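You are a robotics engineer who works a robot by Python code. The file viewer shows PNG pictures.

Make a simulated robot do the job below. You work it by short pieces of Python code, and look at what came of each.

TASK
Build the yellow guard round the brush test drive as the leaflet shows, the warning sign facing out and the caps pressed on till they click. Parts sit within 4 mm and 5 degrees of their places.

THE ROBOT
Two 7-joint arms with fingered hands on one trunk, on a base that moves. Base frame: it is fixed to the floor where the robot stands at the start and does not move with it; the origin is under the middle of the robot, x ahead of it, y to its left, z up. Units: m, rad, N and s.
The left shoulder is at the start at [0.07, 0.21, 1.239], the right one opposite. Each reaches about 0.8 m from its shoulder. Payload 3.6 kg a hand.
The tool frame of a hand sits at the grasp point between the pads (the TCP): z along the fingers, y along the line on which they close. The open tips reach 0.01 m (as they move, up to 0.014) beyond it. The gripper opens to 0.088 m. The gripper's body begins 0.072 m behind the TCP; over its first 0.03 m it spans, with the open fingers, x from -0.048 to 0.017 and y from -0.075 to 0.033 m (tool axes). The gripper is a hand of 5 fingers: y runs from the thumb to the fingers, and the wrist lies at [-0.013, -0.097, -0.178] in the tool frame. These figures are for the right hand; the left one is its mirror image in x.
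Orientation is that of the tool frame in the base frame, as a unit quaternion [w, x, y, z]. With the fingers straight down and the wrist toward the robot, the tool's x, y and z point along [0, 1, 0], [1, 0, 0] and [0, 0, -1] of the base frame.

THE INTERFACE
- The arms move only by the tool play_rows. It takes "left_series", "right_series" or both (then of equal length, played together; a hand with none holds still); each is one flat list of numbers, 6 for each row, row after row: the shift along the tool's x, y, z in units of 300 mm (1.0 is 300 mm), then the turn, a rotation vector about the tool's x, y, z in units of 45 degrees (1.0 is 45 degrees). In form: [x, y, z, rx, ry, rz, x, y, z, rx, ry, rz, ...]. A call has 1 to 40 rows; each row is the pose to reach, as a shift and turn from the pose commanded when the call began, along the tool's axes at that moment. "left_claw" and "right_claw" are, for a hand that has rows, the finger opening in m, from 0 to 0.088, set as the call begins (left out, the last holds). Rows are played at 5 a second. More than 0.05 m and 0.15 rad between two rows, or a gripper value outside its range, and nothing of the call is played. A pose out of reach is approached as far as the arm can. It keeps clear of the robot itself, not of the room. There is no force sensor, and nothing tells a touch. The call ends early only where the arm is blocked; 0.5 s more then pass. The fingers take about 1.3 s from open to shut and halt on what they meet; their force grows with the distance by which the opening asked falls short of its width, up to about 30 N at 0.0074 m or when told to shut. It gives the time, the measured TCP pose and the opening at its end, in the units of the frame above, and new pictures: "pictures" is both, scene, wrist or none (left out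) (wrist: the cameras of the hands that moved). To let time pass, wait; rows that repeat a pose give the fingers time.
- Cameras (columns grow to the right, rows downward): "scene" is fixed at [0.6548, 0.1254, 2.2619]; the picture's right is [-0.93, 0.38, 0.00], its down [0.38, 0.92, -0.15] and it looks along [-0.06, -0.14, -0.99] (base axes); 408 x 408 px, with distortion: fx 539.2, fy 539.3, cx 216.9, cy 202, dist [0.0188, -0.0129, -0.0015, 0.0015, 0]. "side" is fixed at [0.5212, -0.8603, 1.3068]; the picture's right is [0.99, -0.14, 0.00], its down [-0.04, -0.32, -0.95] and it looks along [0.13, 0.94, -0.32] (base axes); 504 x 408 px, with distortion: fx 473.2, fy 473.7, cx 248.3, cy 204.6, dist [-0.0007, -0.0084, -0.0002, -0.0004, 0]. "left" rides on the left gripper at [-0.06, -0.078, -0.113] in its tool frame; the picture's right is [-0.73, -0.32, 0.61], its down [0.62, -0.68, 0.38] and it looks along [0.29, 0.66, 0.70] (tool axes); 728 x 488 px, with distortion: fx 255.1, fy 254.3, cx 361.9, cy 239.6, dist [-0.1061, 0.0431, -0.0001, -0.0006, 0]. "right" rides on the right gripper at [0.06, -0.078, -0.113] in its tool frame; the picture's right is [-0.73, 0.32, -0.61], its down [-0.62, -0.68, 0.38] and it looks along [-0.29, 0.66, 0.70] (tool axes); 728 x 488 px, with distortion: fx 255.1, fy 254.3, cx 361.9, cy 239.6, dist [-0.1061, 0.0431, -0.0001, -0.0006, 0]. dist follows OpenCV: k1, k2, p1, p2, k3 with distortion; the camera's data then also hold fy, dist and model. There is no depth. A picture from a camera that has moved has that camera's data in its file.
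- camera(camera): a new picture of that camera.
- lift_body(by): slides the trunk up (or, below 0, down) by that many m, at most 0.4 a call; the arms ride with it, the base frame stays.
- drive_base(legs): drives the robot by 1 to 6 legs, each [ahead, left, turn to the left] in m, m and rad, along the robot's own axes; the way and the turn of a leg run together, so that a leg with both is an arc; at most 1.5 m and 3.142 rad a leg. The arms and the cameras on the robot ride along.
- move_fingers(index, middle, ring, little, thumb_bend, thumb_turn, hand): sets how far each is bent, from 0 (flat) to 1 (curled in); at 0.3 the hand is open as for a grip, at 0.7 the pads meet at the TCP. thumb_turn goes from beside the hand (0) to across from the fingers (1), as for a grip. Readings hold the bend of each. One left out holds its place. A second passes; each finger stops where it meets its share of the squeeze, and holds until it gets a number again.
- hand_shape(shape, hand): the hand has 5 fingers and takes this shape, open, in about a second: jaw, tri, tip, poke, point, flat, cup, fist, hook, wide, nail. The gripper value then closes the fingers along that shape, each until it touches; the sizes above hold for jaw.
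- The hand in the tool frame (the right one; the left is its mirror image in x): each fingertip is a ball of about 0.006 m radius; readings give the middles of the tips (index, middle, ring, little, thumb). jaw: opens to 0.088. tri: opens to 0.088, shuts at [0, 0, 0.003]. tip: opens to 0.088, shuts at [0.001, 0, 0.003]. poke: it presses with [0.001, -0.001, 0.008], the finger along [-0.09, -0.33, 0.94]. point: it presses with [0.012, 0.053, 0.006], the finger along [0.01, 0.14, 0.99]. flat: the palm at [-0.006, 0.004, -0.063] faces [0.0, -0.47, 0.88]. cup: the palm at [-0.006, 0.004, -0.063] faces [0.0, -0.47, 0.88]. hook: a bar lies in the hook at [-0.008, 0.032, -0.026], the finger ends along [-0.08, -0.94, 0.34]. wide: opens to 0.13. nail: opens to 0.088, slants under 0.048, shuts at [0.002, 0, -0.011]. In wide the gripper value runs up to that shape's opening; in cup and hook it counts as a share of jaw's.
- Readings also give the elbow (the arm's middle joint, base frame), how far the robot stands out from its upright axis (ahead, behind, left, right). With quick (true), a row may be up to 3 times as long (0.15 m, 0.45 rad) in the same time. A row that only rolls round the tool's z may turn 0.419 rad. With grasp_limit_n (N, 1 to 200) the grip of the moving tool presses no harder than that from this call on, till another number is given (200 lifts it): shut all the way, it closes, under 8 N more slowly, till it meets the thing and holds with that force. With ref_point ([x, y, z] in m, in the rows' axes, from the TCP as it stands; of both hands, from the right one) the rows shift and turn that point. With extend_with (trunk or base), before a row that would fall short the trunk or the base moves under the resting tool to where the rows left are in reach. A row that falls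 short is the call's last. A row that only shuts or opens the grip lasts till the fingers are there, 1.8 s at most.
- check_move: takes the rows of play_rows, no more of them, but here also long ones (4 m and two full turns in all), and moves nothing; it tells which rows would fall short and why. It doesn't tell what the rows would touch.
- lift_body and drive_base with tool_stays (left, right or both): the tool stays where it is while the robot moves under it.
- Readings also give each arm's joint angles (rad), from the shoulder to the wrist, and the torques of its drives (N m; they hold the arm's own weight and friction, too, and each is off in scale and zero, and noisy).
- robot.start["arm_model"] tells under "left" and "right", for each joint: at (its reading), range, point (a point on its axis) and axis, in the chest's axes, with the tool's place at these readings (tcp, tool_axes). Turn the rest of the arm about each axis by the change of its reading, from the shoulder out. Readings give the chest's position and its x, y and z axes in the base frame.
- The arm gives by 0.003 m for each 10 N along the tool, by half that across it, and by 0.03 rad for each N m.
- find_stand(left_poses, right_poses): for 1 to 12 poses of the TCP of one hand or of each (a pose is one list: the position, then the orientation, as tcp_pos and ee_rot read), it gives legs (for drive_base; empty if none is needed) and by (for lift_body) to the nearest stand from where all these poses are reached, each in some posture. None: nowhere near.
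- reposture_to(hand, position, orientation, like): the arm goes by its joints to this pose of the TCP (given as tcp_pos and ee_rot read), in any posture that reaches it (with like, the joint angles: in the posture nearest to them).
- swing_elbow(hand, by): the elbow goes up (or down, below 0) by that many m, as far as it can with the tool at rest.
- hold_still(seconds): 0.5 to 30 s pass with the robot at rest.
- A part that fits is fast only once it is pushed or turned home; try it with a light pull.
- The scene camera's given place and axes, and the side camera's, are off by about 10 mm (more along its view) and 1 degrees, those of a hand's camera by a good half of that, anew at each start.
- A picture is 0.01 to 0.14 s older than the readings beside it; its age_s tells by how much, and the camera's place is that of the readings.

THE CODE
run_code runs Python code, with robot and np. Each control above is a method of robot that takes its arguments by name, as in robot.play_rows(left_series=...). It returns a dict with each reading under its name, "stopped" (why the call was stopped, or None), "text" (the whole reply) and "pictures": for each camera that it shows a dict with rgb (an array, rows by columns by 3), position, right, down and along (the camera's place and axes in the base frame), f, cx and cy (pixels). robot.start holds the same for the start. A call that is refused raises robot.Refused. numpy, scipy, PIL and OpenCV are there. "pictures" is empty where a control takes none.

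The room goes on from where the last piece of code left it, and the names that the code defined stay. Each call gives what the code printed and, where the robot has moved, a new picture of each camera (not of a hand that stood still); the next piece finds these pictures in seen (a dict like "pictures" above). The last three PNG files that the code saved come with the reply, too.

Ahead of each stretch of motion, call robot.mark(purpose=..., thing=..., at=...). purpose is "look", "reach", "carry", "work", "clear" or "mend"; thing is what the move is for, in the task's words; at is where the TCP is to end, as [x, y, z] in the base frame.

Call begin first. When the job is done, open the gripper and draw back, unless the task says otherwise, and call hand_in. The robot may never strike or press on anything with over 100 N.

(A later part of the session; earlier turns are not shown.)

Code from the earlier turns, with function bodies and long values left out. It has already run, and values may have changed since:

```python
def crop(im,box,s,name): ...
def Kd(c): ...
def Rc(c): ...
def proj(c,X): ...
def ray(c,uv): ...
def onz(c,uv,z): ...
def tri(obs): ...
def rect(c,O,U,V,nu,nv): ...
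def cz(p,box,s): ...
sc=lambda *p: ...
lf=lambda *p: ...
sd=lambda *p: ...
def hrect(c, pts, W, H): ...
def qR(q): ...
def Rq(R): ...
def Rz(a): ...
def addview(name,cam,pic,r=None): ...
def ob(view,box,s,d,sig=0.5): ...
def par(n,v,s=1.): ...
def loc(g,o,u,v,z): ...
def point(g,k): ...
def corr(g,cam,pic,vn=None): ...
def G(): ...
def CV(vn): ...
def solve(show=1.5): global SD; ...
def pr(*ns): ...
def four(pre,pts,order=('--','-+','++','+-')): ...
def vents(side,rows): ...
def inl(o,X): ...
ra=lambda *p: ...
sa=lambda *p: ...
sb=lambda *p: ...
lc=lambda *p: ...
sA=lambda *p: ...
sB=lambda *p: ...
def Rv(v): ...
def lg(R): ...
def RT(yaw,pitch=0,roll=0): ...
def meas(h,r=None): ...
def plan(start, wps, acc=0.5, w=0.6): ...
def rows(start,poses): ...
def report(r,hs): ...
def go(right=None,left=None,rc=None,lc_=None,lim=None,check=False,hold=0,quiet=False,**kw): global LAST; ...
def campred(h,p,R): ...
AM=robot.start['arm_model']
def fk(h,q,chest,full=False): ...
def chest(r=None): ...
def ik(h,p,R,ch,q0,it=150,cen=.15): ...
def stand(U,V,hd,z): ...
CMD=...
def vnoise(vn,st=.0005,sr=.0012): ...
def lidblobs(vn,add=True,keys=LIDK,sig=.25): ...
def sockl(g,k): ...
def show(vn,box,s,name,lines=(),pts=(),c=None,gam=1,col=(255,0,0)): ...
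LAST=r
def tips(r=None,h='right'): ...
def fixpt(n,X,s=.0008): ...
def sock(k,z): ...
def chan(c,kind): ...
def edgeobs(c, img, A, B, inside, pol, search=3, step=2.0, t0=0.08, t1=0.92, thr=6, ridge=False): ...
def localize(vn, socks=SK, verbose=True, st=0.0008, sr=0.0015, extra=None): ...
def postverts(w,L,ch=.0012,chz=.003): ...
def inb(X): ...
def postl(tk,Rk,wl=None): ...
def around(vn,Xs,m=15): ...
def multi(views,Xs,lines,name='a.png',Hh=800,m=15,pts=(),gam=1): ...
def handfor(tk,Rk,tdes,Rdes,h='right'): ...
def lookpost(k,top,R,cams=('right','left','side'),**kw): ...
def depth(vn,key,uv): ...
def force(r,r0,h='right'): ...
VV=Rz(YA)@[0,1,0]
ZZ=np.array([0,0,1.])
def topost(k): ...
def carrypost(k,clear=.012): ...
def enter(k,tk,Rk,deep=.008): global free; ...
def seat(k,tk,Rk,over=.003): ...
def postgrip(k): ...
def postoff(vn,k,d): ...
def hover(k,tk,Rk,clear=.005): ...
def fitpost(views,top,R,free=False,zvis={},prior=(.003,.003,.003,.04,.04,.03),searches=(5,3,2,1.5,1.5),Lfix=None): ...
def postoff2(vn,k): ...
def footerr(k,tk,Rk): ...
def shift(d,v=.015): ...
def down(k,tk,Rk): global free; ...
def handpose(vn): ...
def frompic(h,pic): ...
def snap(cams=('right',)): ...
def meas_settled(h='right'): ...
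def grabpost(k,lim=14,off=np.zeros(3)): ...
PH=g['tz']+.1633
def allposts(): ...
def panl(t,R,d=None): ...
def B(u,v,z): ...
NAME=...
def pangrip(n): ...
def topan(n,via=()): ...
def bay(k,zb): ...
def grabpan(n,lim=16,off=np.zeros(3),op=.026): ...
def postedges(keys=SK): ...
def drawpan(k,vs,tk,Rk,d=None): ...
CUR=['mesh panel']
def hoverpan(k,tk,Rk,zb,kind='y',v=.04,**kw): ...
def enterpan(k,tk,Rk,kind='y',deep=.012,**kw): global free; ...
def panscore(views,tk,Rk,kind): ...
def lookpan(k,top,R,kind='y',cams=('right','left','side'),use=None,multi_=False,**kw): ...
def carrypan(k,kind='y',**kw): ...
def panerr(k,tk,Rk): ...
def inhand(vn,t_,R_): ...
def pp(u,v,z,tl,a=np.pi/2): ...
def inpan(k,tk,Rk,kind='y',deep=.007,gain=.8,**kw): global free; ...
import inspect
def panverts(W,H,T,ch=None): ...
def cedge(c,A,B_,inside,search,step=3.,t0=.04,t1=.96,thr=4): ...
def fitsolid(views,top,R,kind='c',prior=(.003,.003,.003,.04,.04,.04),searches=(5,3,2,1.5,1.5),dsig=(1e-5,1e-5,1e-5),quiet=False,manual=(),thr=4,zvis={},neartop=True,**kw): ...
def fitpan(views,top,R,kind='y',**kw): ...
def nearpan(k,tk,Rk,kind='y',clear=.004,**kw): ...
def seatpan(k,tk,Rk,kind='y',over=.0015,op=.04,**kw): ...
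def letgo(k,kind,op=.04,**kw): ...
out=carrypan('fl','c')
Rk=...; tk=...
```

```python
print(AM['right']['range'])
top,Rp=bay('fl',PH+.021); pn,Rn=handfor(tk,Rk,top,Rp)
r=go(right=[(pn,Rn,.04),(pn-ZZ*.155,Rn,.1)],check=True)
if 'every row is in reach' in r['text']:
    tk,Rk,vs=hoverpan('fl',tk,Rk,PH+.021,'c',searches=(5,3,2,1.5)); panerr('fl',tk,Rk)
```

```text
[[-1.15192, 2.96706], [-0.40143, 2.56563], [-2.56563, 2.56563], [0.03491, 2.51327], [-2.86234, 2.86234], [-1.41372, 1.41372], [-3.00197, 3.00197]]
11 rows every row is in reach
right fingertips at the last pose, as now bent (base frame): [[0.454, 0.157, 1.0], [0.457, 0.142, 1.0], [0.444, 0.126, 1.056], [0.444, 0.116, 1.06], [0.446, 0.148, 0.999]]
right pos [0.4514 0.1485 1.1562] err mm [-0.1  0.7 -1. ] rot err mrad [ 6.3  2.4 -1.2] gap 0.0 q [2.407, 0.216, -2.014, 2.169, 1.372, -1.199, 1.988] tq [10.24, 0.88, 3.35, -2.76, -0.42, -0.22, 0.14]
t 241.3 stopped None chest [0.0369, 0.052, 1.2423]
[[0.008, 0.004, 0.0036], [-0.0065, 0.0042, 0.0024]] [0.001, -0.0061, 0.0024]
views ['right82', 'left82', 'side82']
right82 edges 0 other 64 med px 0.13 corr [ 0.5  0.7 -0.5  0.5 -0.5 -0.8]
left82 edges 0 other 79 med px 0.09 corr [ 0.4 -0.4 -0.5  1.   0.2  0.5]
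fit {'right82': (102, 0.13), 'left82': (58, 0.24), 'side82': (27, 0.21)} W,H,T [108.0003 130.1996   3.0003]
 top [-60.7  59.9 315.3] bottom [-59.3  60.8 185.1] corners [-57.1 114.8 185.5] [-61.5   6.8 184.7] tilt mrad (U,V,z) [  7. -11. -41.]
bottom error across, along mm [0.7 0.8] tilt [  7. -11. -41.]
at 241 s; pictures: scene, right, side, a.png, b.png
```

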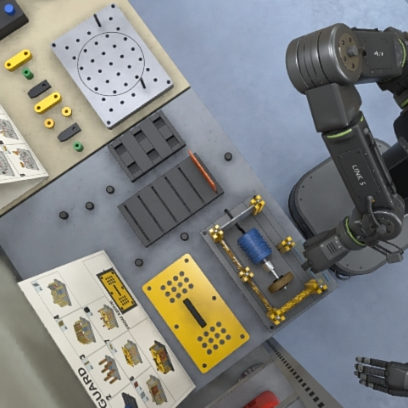

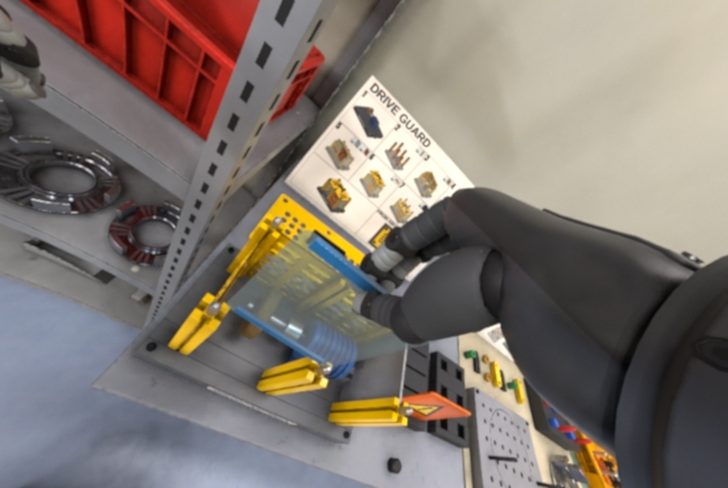

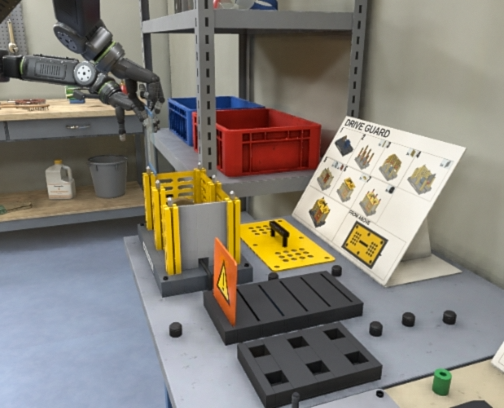

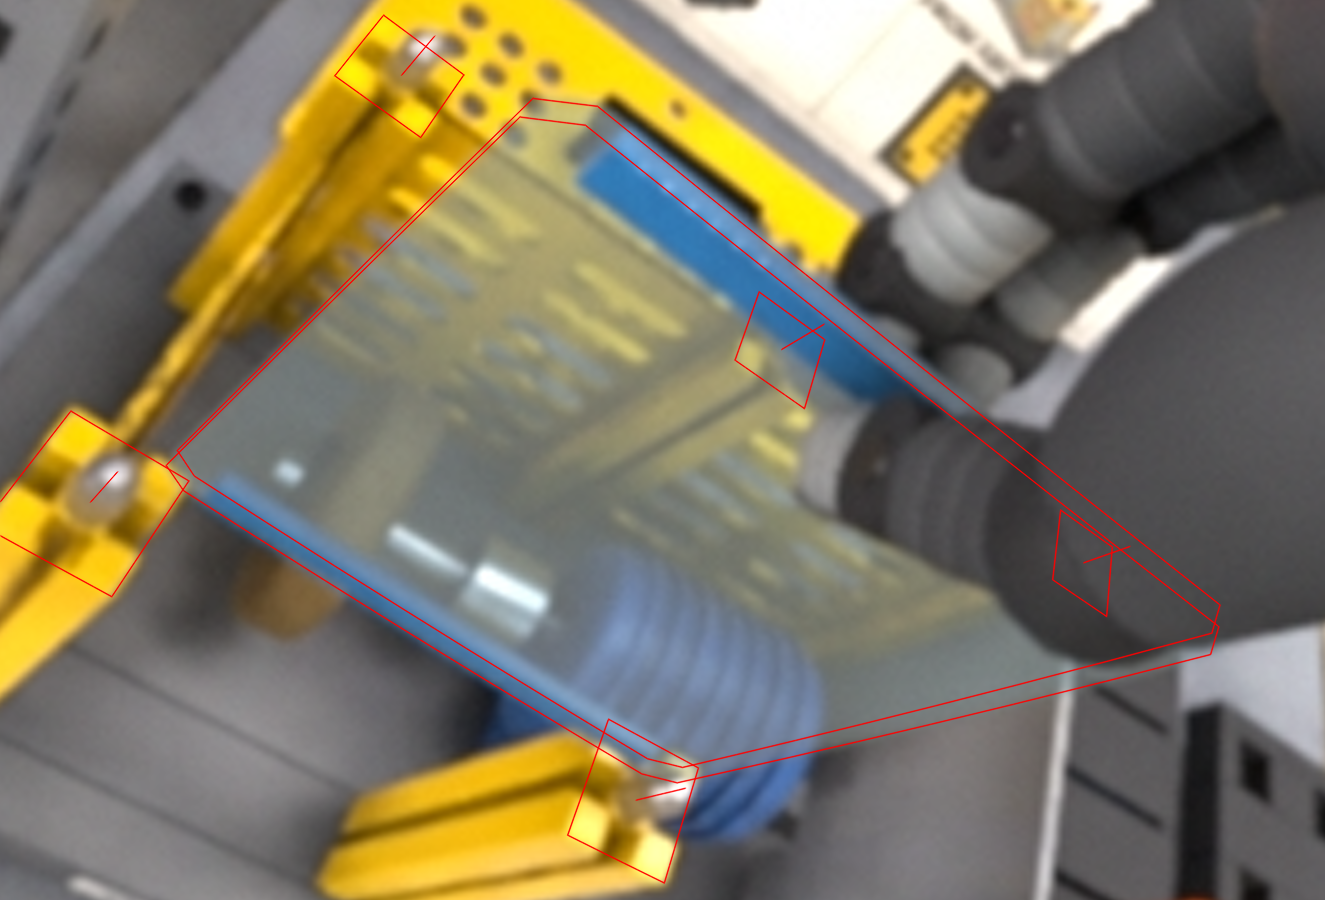

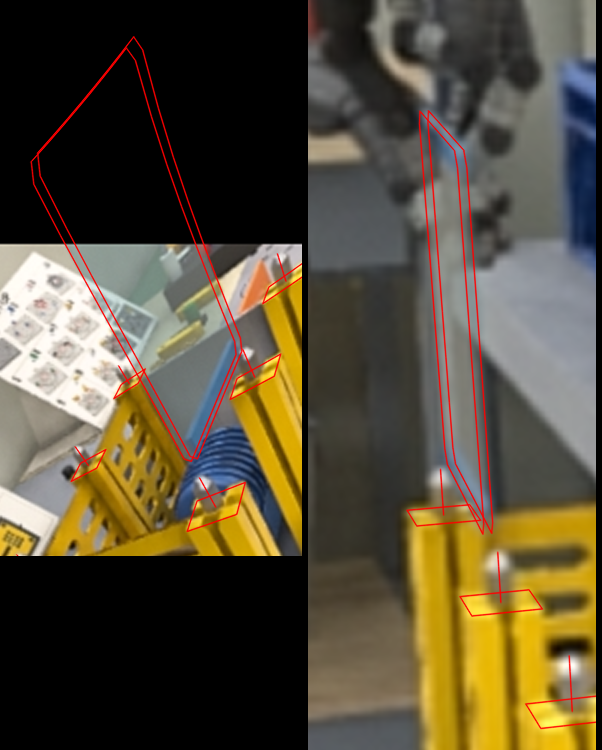

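```python
tk,Rk,vs=nearpan('fl',tk,Rk,'c',clear=.003,searches=(4,3,2,1.5)); print(LAST['right_fingertips'])
```

```text
right pos [0.4512 0.1497 1.1379] err mm [-0.9  1.7 -0.5] rot err mrad [ 0.6  0.3 -0.2] gap 0.0 q [2.368, 0.211, -2.039, 2.187, 1.311, -1.18, 1.997] tq [9.65, 1.45, 3.33, -2.12, -0.58, -0.16, 0.14]
t 243.3 stopped None chest [0.0368, 0.0522, 1.2423]
views ['right83', 'left83', 'side83']
right83 edges 0 other 58 med px 0.12 corr [-0.7 -1.4  0.3  1.3 -0.5  0.3]
left83 edges 0 other 79 med px 0.08 corr [ 0.3 -0.5 -0.5  1.2  0.1  0.2]
fit {'right83': (103, 0.16), 'left83': (67, 0.26), 'side83': (21, 0.28)} W,H,T [108.0005 130.1998   3.0007]
 top [-60.7  59.7 297.1] bottom [-60.2  59.2 166.9] corners [-59.9 113.2 166.7] [-60.5   5.2 167.1] tilt mrad (U,V,z) [-4. -4. -6.]
bottom error across, along mm [-0.2 -0.8] tilt [-4. -4. -6.]
[[0.008, 0.004, 0.0036], [-0.0065, 0.0042, 0.0024], [-0.0216, -0.0043, -0.0545], [-0.0305, -0.0053, -0.059], [0.001, -0.0061, 0.0024]]
at 243 s; pictures: scene, right, side, a.png, b.png, c.png
```

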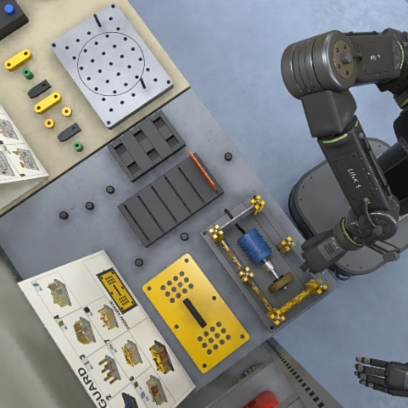

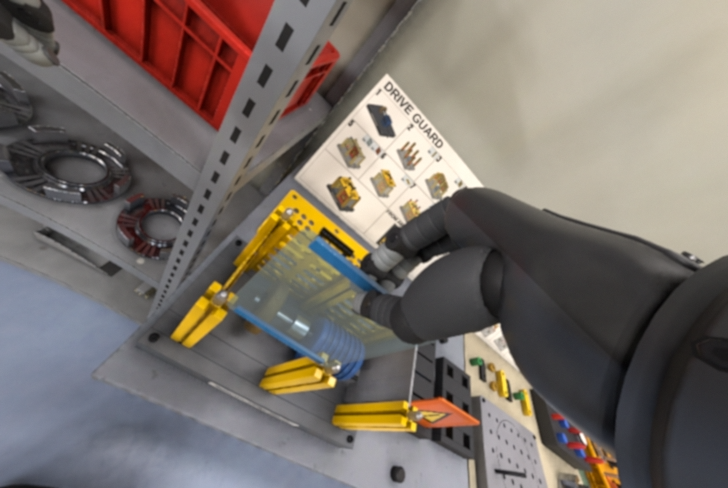

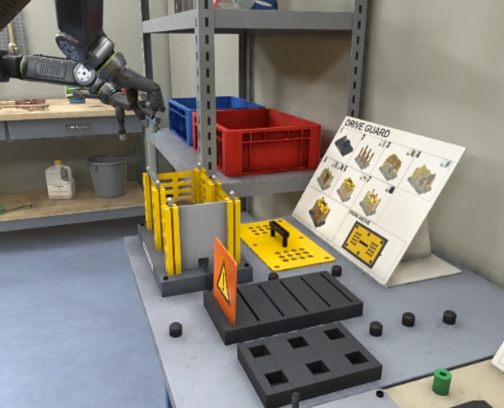

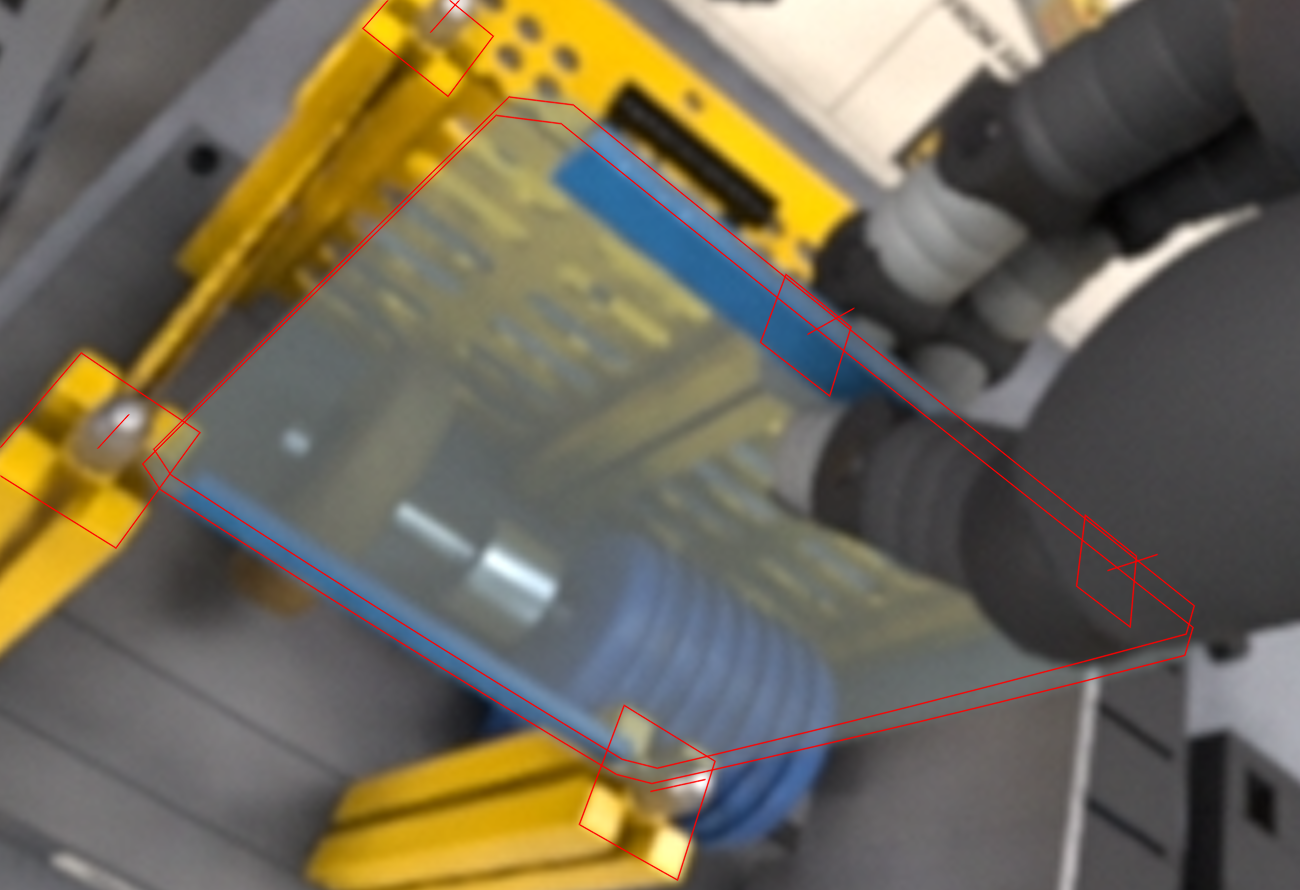

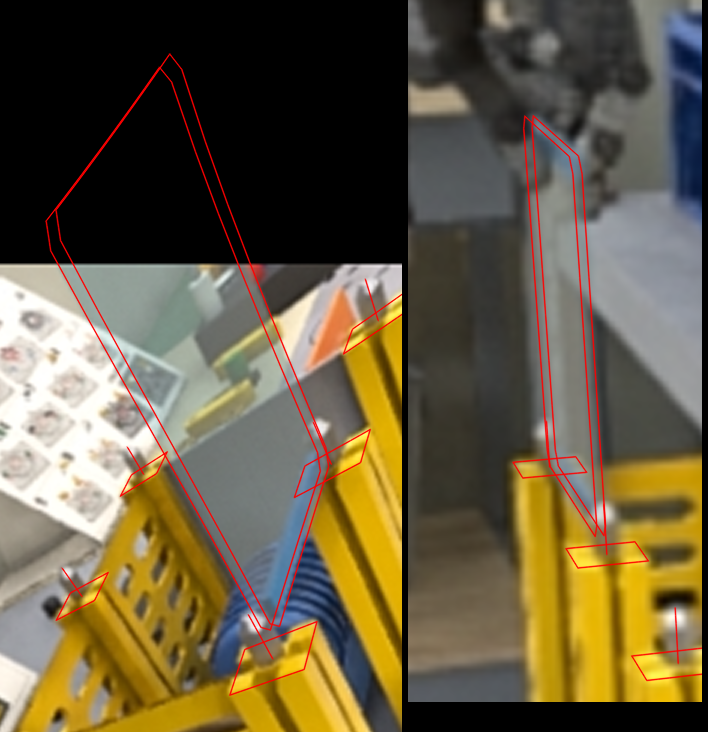

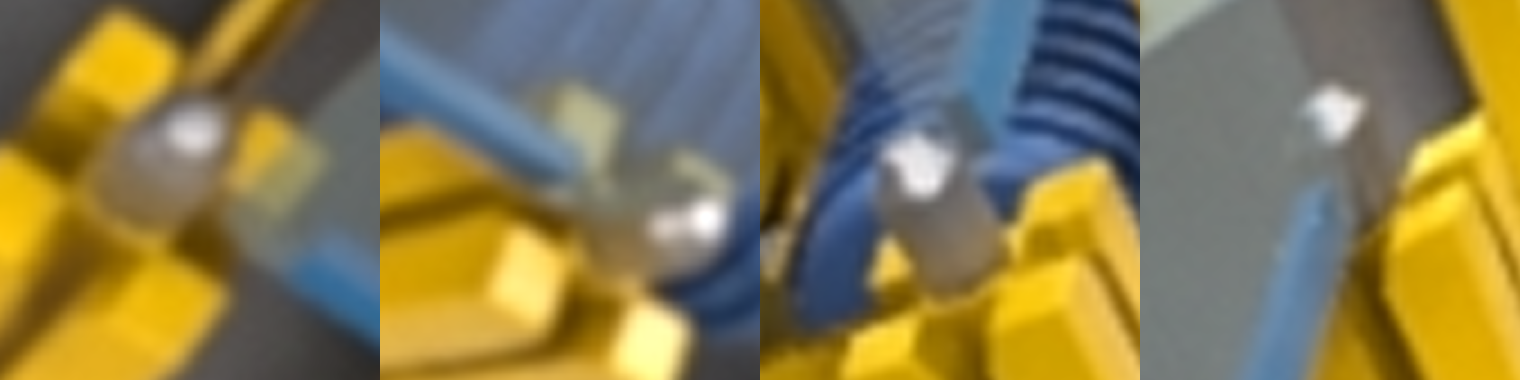

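```python
tk,Rk,vs=inpan('fl',tk,Rk,'c',deep=.006,searches=(4,3,2,1.5)); print(LAST['right_fingertips'])
```

```text
right pos [0.4515 0.1488 1.1292] err mm [-0.6  0.1  0.4] rot err mrad [ 1.2 -2.6 -4.3] gap 0.0 q [2.363, 0.194, -2.059, 2.196, 1.286, -1.168, 2.028] tq [9.58, 0.88, 3.4, -2.05, -0.58, -0.23, 0.15]
t 244.6 stopped None chest [0.0368, 0.0521, 1.2423]
force [-0.1 -0.1 -0. ]
views ['right84', 'left84', 'side84']
right84 edges 0 other 61 med px 0.12 corr [ 0.1 -0.4 -0.6  1.2 -0.1 -0.3]
left84 edges 0 other 78 med px 0.08 corr [ 0.3 -0.5 -0.4  1.2  0.2  0.2]
fit {'right84': (101, 0.15), 'left84': (68, 0.16), 'side84': (19, 0.32)} W,H,T [108.0003 130.1999   3.0001]
 top [-61.1  59.5 288.2] bottom [-60.3  59.3 158. ] corners [-60.  113.3 157.9] [-60.7   5.3 158.1] tilt mrad (U,V,z) [-2. -6. -7.]
bottom error across, along mm [-0.3 -0.7] tilt [-2. -6. -7.]
[[0.008, 0.004, 0.0036], [-0.0065, 0.0042, 0.0024], [-0.0216, -0.0043, -0.0545], [-0.0305, -0.0053, -0.059], [0.001, -0.0061, 0.0024]]
at 245 s; pictures: scene, right, side, a.png, b.png
```

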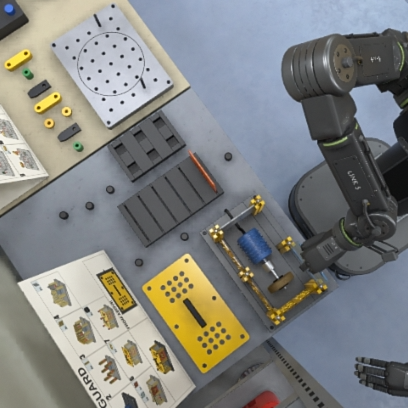

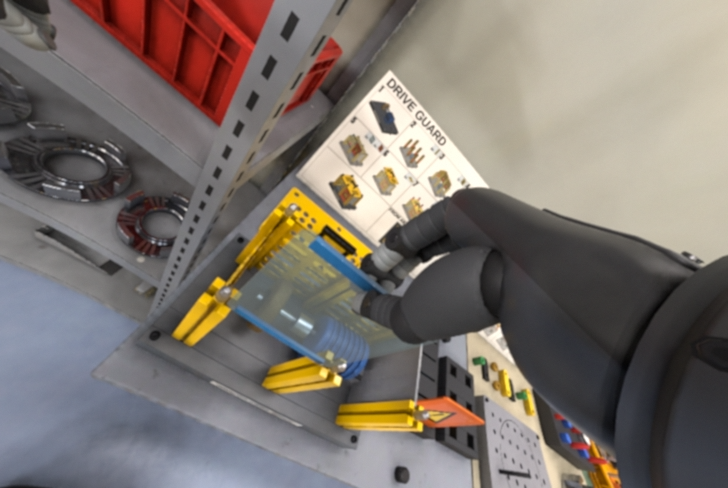

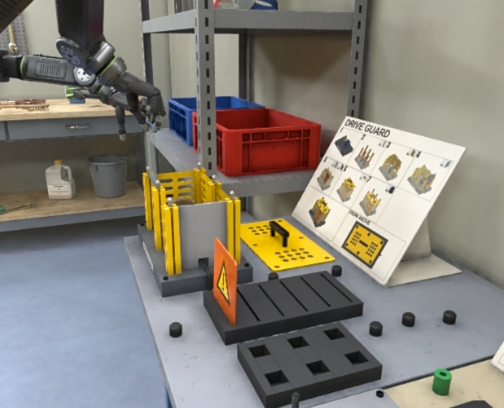

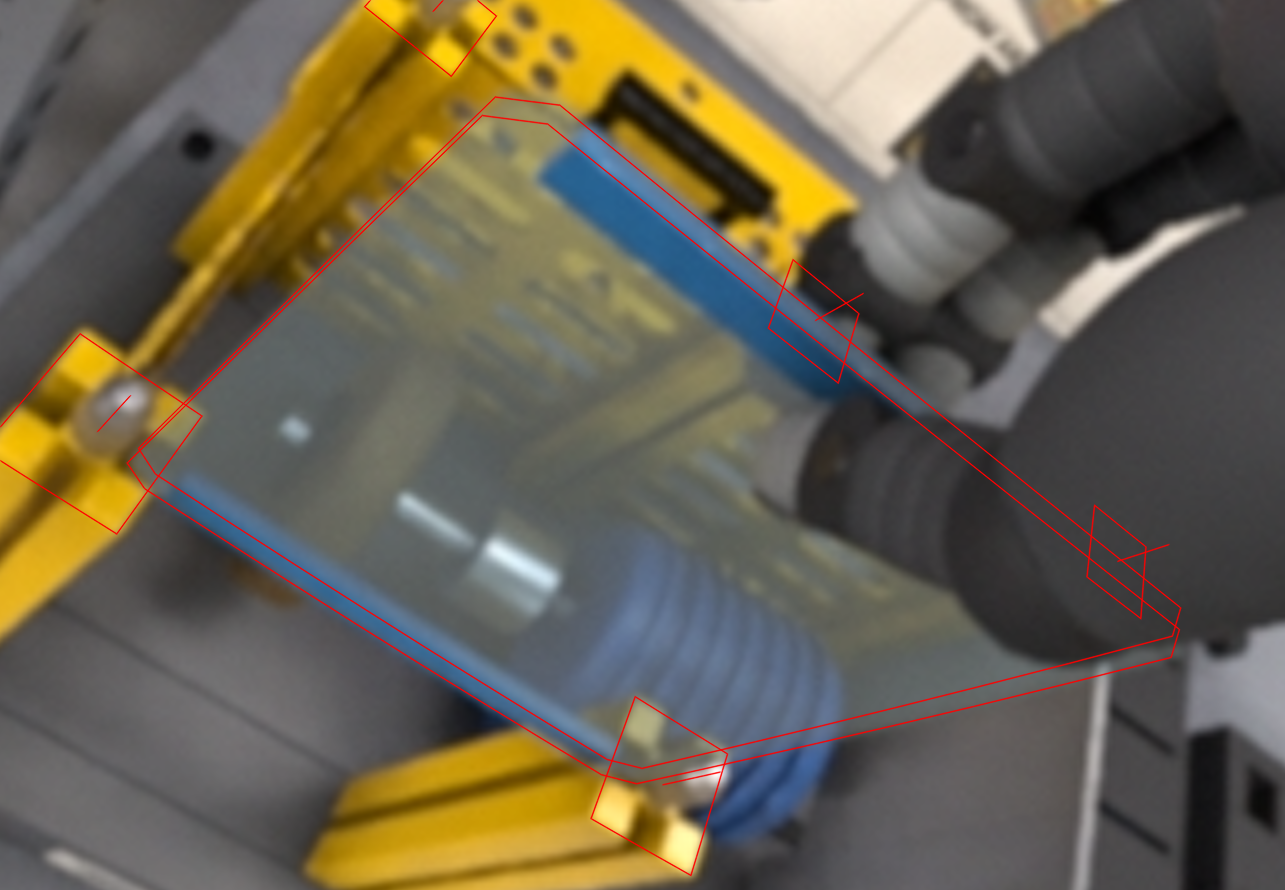

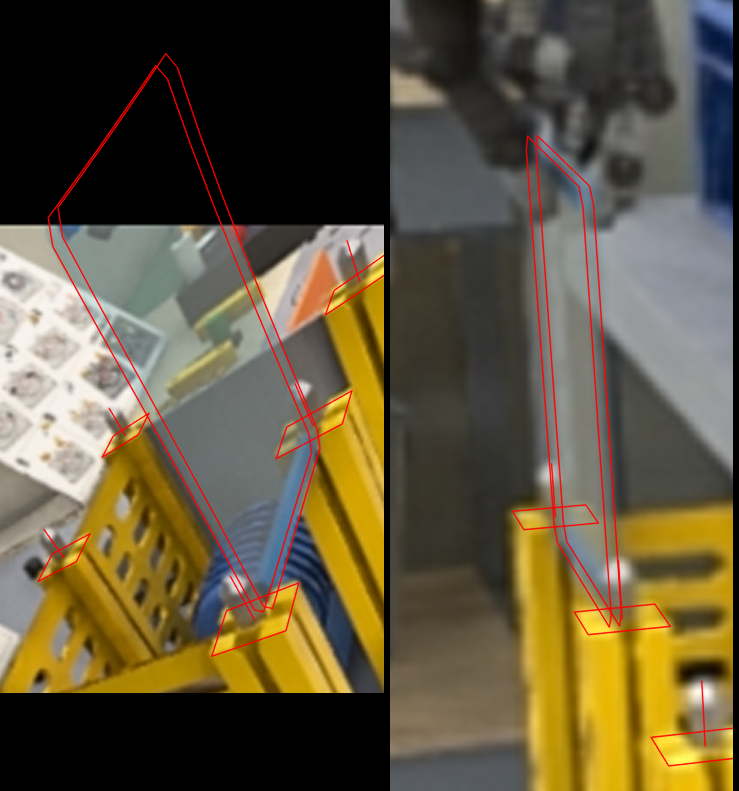

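```python
out=seatpan('fl',tk,Rk,'c')
if out and (meas('right')[0]-CMD['right'][0])[2]<.003: out=letgo('fl','c',prior=(.001,.001,.003,.005,.005,.01),searches=(3,2,1.5))
```

```text
right pos [0.453  0.1499 1.002 ] err mm [0.3 0.7 1.2] rot err mrad [ 1.2 -2.6 -4.3] gap 0.0 q [2.068, 0.04, -2.255, 2.173, 0.908, -1.206, 2.332] tq [9.71, 0.56, 2.95, -0.54, -0.2, -0.08, 0.14]
t 248.0 stopped None chest [0.0363, 0.0507, 1.2414]
force [-3.8 -1.6  1.5] dz [0.3 0.7 1.2]
views ['right85']
right85 edges 0 other 90 med px 0.13 corr [-0.3 -0.5  0.1 -1.   0.5 -0.5]
right pos [0.4522 0.1496 1.0018] err mm [-0.5  0.4  1. ] rot err mrad [ 2.3 -0.9 -2.9] gap 0.0398 q [2.066, 0.04, -2.257, 2.171, 0.906, -1.206, 2.334] tq [11.24, 1.1, 3.33, -0.73, -0.35, -0.28, 0.11]
t 249.6 stopped None chest [0.0364, 0.0507, 1.2413]
views ['right86', 'left86', 'side86']
right86 edges 0 other 91 med px 0.14 corr [-0.1 -0.2  0.1  0.4 -0.5 -0.7]
left86 edges 0 other 63 med px 0.12 corr [ 0.4 -0.6 -0.6  0.9 -0.  -0.2]
fit {'right86': (44, 0.08), 'left86': (41, 0.13), 'side86': (26, 0.37)} W,H,T [107.9998 130.1999   2.9995]
 top [-59.6  62.  161.5] bottom [-59.7  62.2  31.3] corners [-59.3 116.2  31.4] [-60.1   8.2  31.2] tilt mrad (U,V,z) [ 2.  1. -7.]
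at 250 s; pictures: scene, right, side, c.png, a.png, b.png
```

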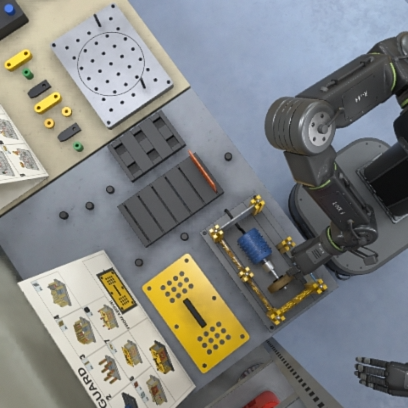

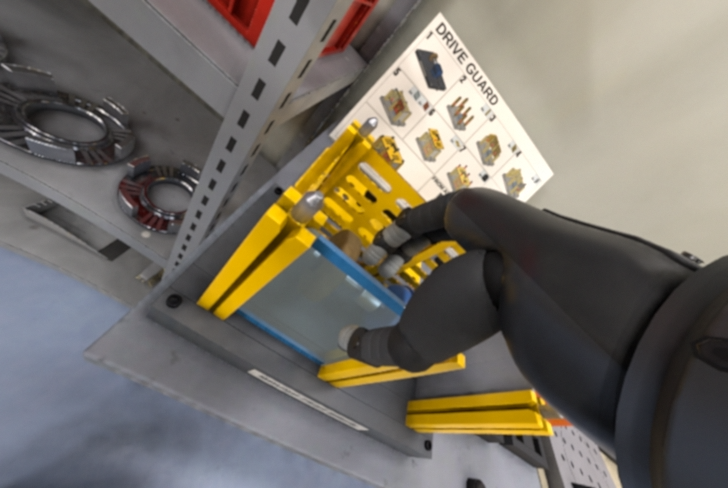

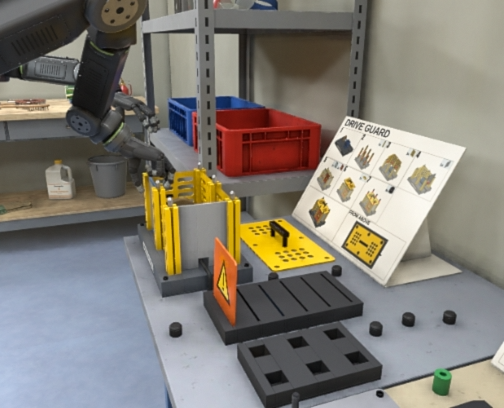

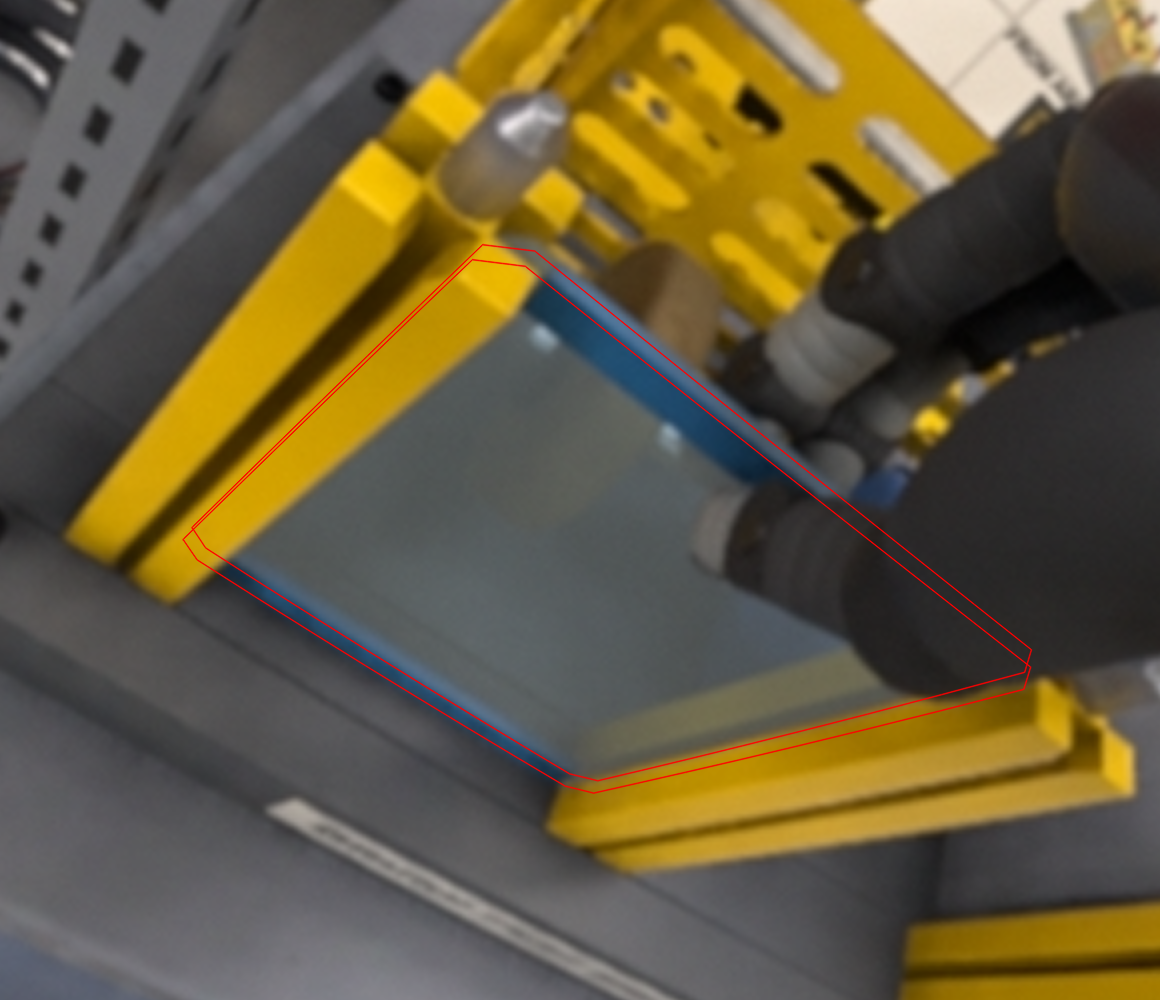

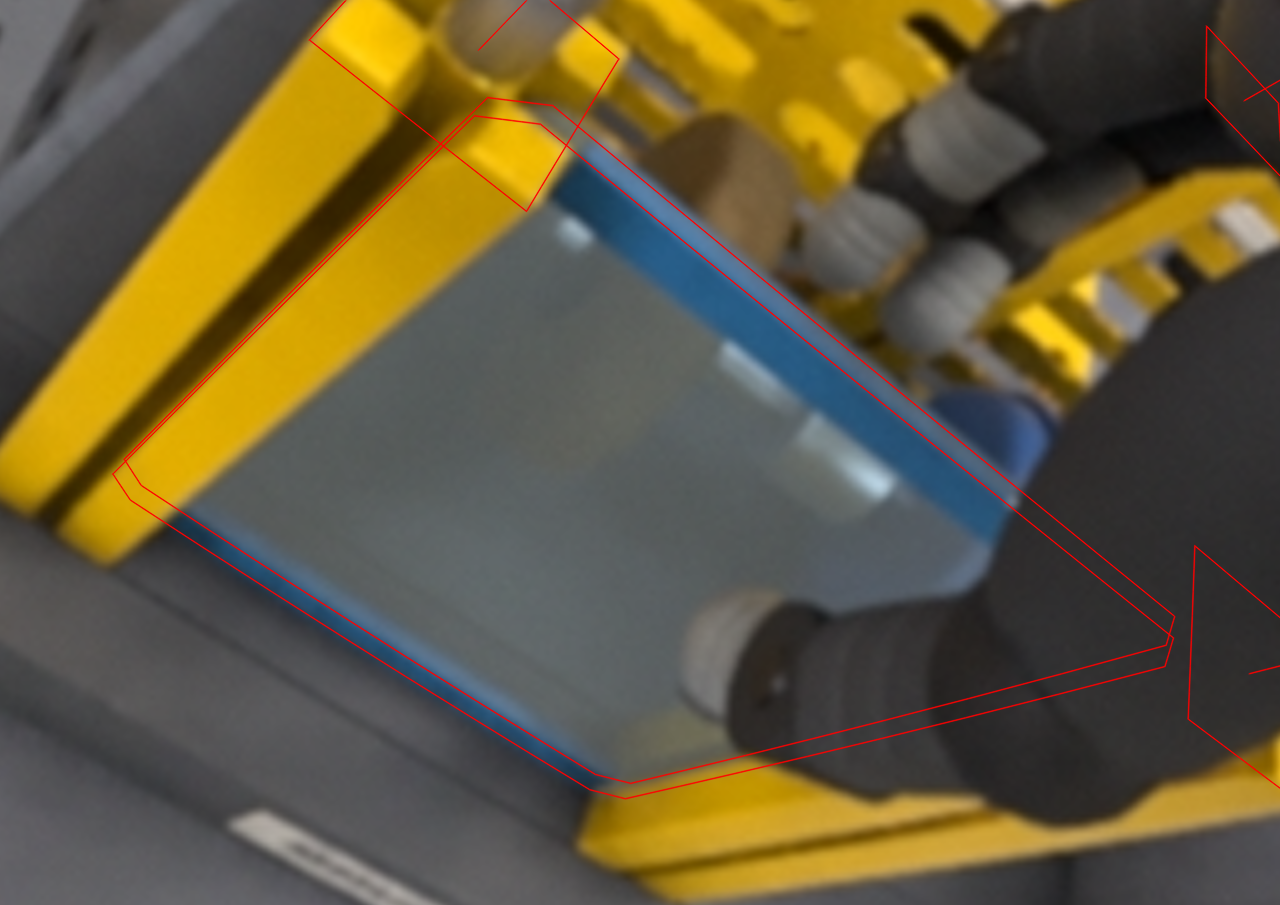

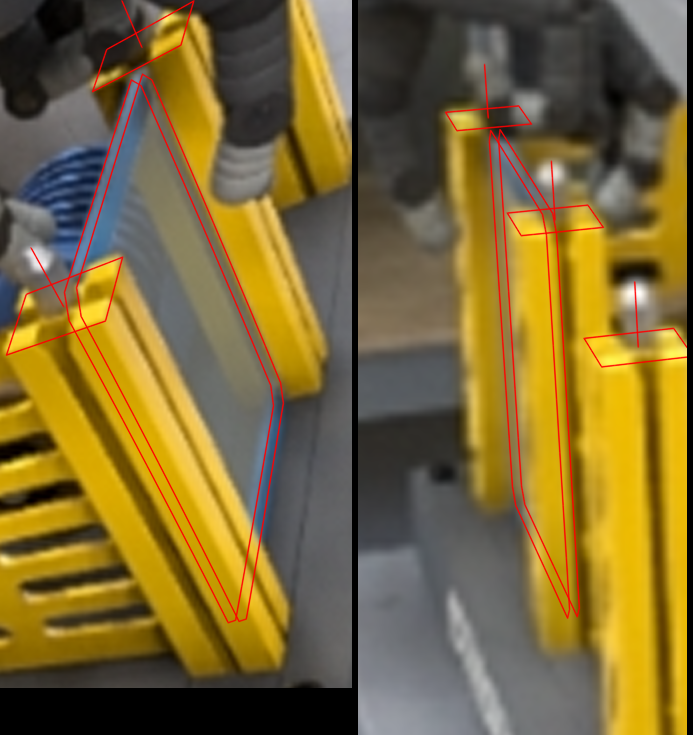

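```python
CUR[0]=NAME['sign']
vs=topan('sign')
```

```text
15 rows every row is in reach
right fingertips at the last pose, as now bent (base frame): [[0.603, -0.148, 1.012], [0.606, -0.162, 1.012], [0.579, -0.182, 1.063], [0.579, -0.192, 1.068], [0.553, -0.167, 1.013]]
right pos [ 0.578  -0.1617  1.0143] err mm [-1.2 -1.  -0.8] rot err mrad [ 2.5  3.1 -0.1] gap 0.0395 q [1.922, 1.316, -2.133, 2.096, 0.998, -0.895, 0.972] tq [8.44, -2.63, 5.05, 0.33, -0.15, 0.21, 0.15]
t 253.9 stopped None chest [0.0354, 0.0495, 1.2424]
views ['right87']
at 254 s; pictures: scene, right, side, a.png
```

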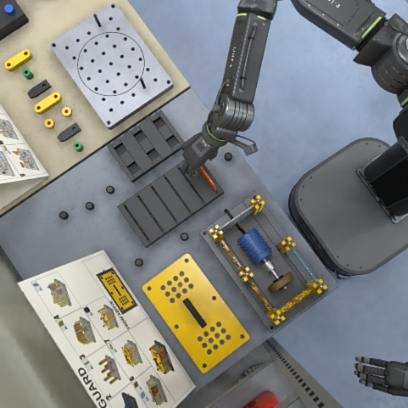

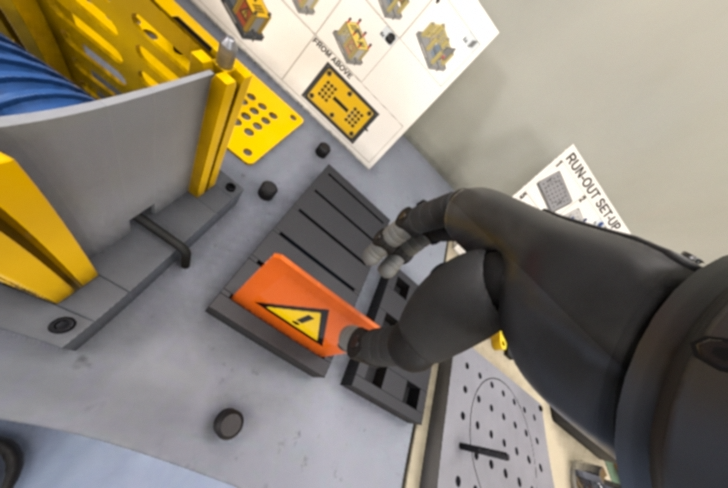

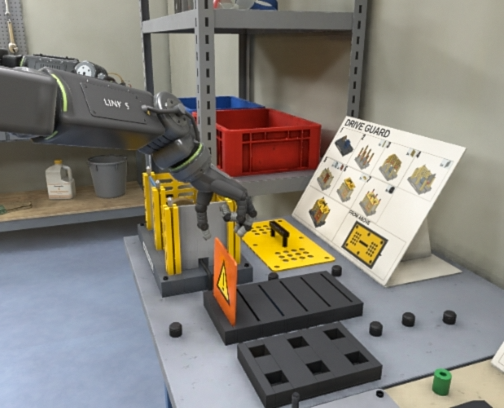

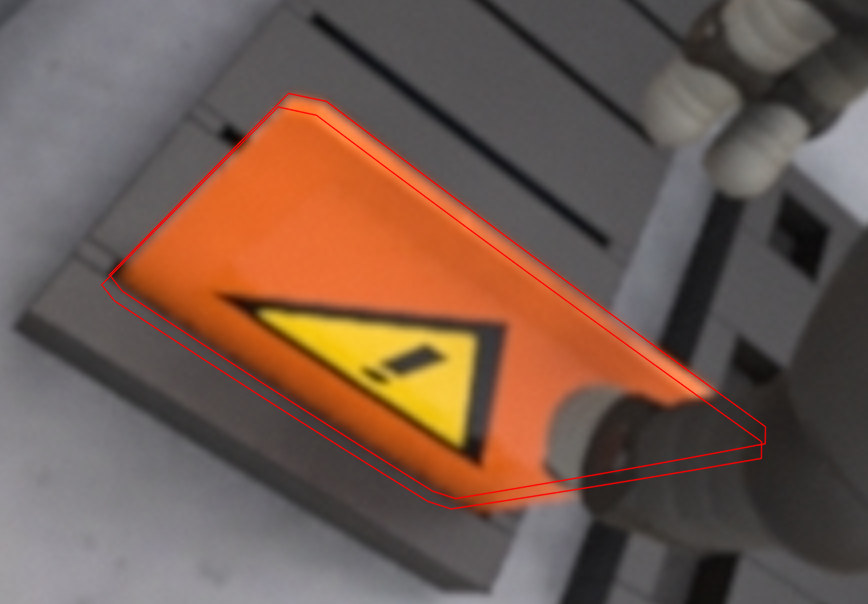

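```python
grabpan('sign',op=.026,lim=18,off=-VV*.001)
```

```text
right pos [ 0.5798 -0.1615  0.9756] err mm [-0.5  0.2  0.5] rot err mrad [1.2 1.6 2.7] gap 0.0251 q [1.813, 1.285, -2.149, 2.058, 0.88, -0.817, 1.056] tq [8.19, -1.82, 4.86, 0.35, -0.33, 0.31, 0.14]
t 255.4 stopped None chest [0.0355, 0.0495, 1.2424]
right pos [ 0.58   -0.1616  0.9752] err mm [-0.3  0.1  0.1] rot err mrad [ 2.5  3.1 -0.1] gap 0.0001 q [1.813, 1.285, -2.149, 2.058, 0.878, -0.817, 1.058] tq [8.93, -1.3, 5.11, 0.56, -0.37, 0.34, 0.14]
t 257.1 stopped None chest [0.0357, 0.0494, 1.2424]
[[0.0057, 0.0042, 0.0023], [-0.0047, 0.0037, 0.0028], [-0.0209, -0.0055, -0.0494], [-0.0303, -0.0069, -0.0529], [0.0011, -0.0058, 0.0019]]
off target mm (U,V,z) [ 0.6 -0.   0.1]
views ['right88', 'side88']
at 257 s; pictures: scene, right, side, c.png
```

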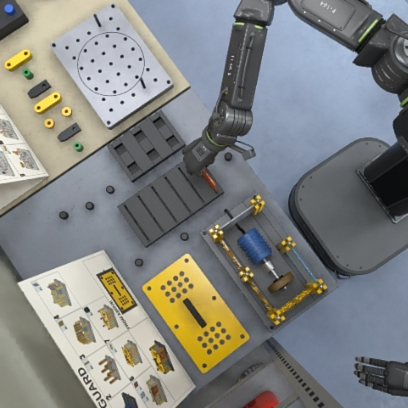

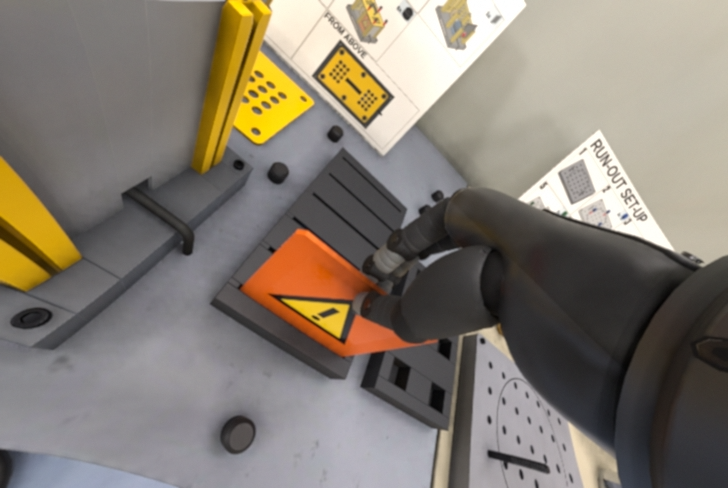

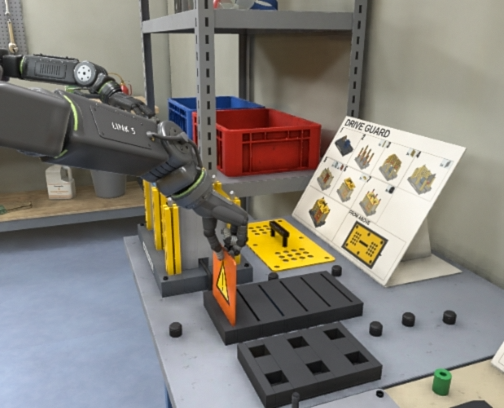

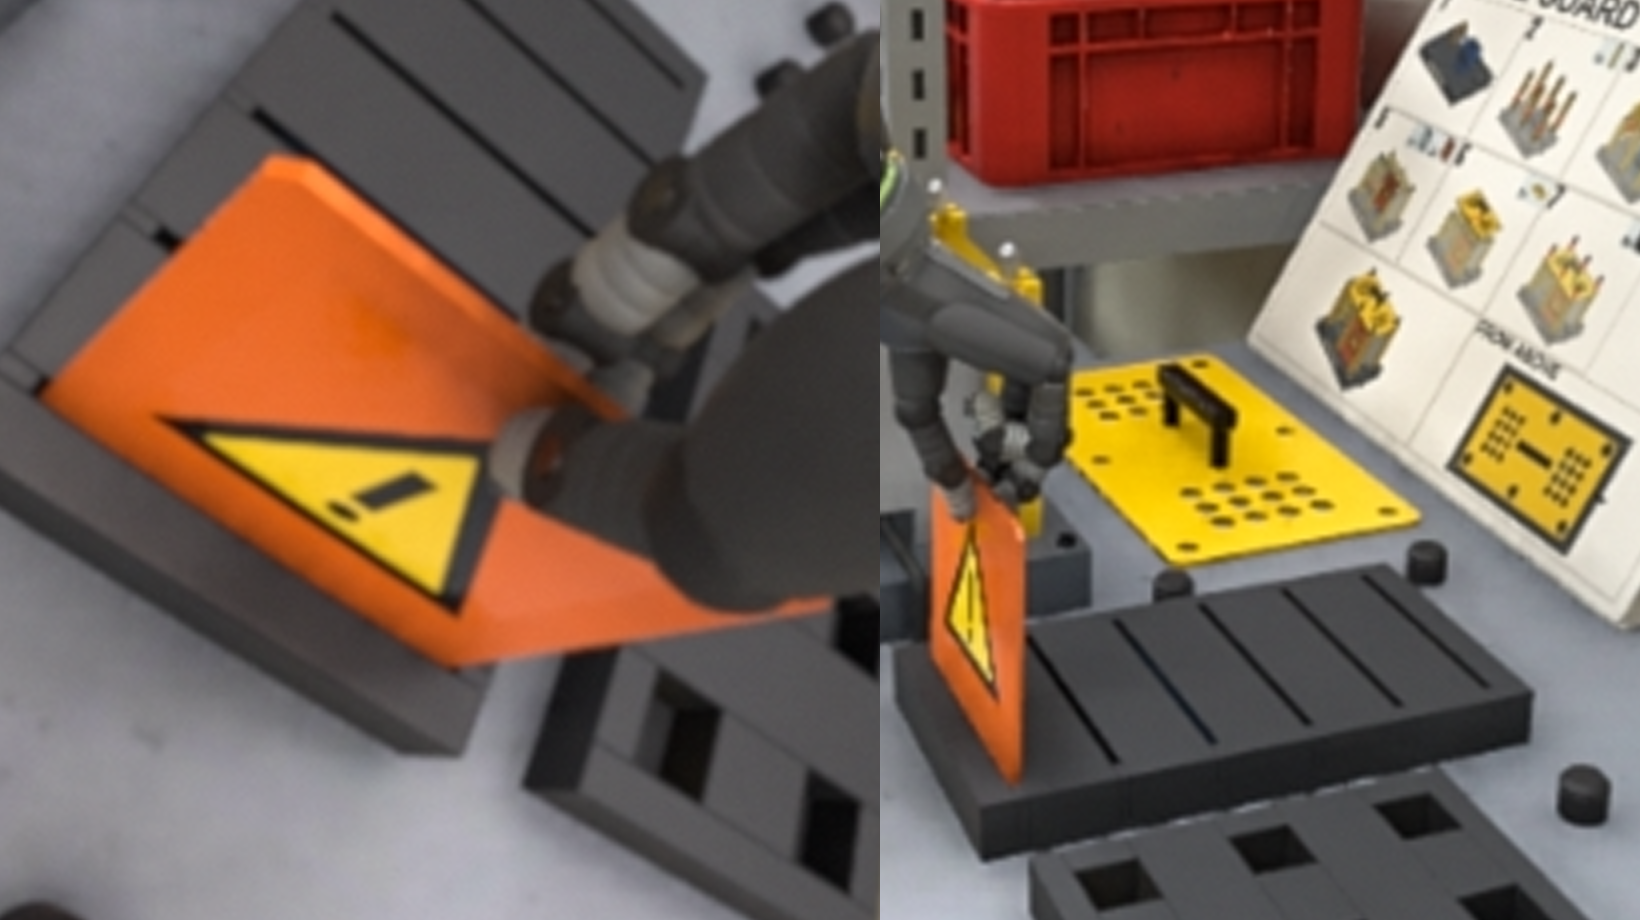

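```python
src=inspect.getsource(fitsolid).replace("if istop and cam=='right':","if istop and cam=='right' and 'sign' not in CUR[0]:")
exec(src)
out=carrypan('fr','c')
if out: tk,Rk,vs=out; panerr('fr',tk,Rk)
```

```text
16 rows every row is in reach
right fingertips at the last pose, as now bent (base frame): [[0.483, 0.039, 1.156], [0.486, 0.029, 1.156], [0.479, 0.01, 1.207], [0.48, 0.001, 1.212], [0.475, 0.032, 1.157]]
right pos [0.4798 0.0336 1.1595] err mm [-0.8  1.   0.6] rot err mrad [3.  0.1 0.5] gap 0.0001 q [2.239, 0.81, -1.934, 2.365, 1.251, -1.211, 1.482] tq [9.21, -1.44, 4.17, -1.59, -0.68, 0.18, 0.09]
t 261.5 stopped None chest [0.0365, 0.0504, 1.2427]
[[0.005, 0.0024, 0.0025], [-0.0047, 0.0048, 0.0032], [-0.0199, -0.0038, -0.0548], [-0.0307, -0.0041, -0.06], [-0.001, -0.0053, 0.0021]]
views ['right89', 'left89', 'side89']
right89 edges 0 other 74 med px 0.11 corr [-0.   0.  -0.3  0.   0.2 -0.2]
left89 edges 0 other 69 med px 0.14 corr [-0.5 -0.5 -0.9  1.6 -1.4  0.8]
scores [310, 328, 262, 357, 252, 591, 318, 476, 413]
fit {'right89': (62, 0.19), 'left89': (11, 0.37), 'side89': (25, 0.39)} W,H,T [108.001 130.2     3.001]
 top [-53.5 -58.1 307.9] bottom [-58.6 -58.7 177.8] corners [-68.8  -5.7 178. ] [ -48.4 -111.7  177.7] tilt mrad (U,V,z) [ -1.  39. 190.]
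bottom error across, along mm [1.4 1.3] tilt [ -1.  39. 190.]
at 261 s; pictures: scene, right, side, a.png, b.png
```

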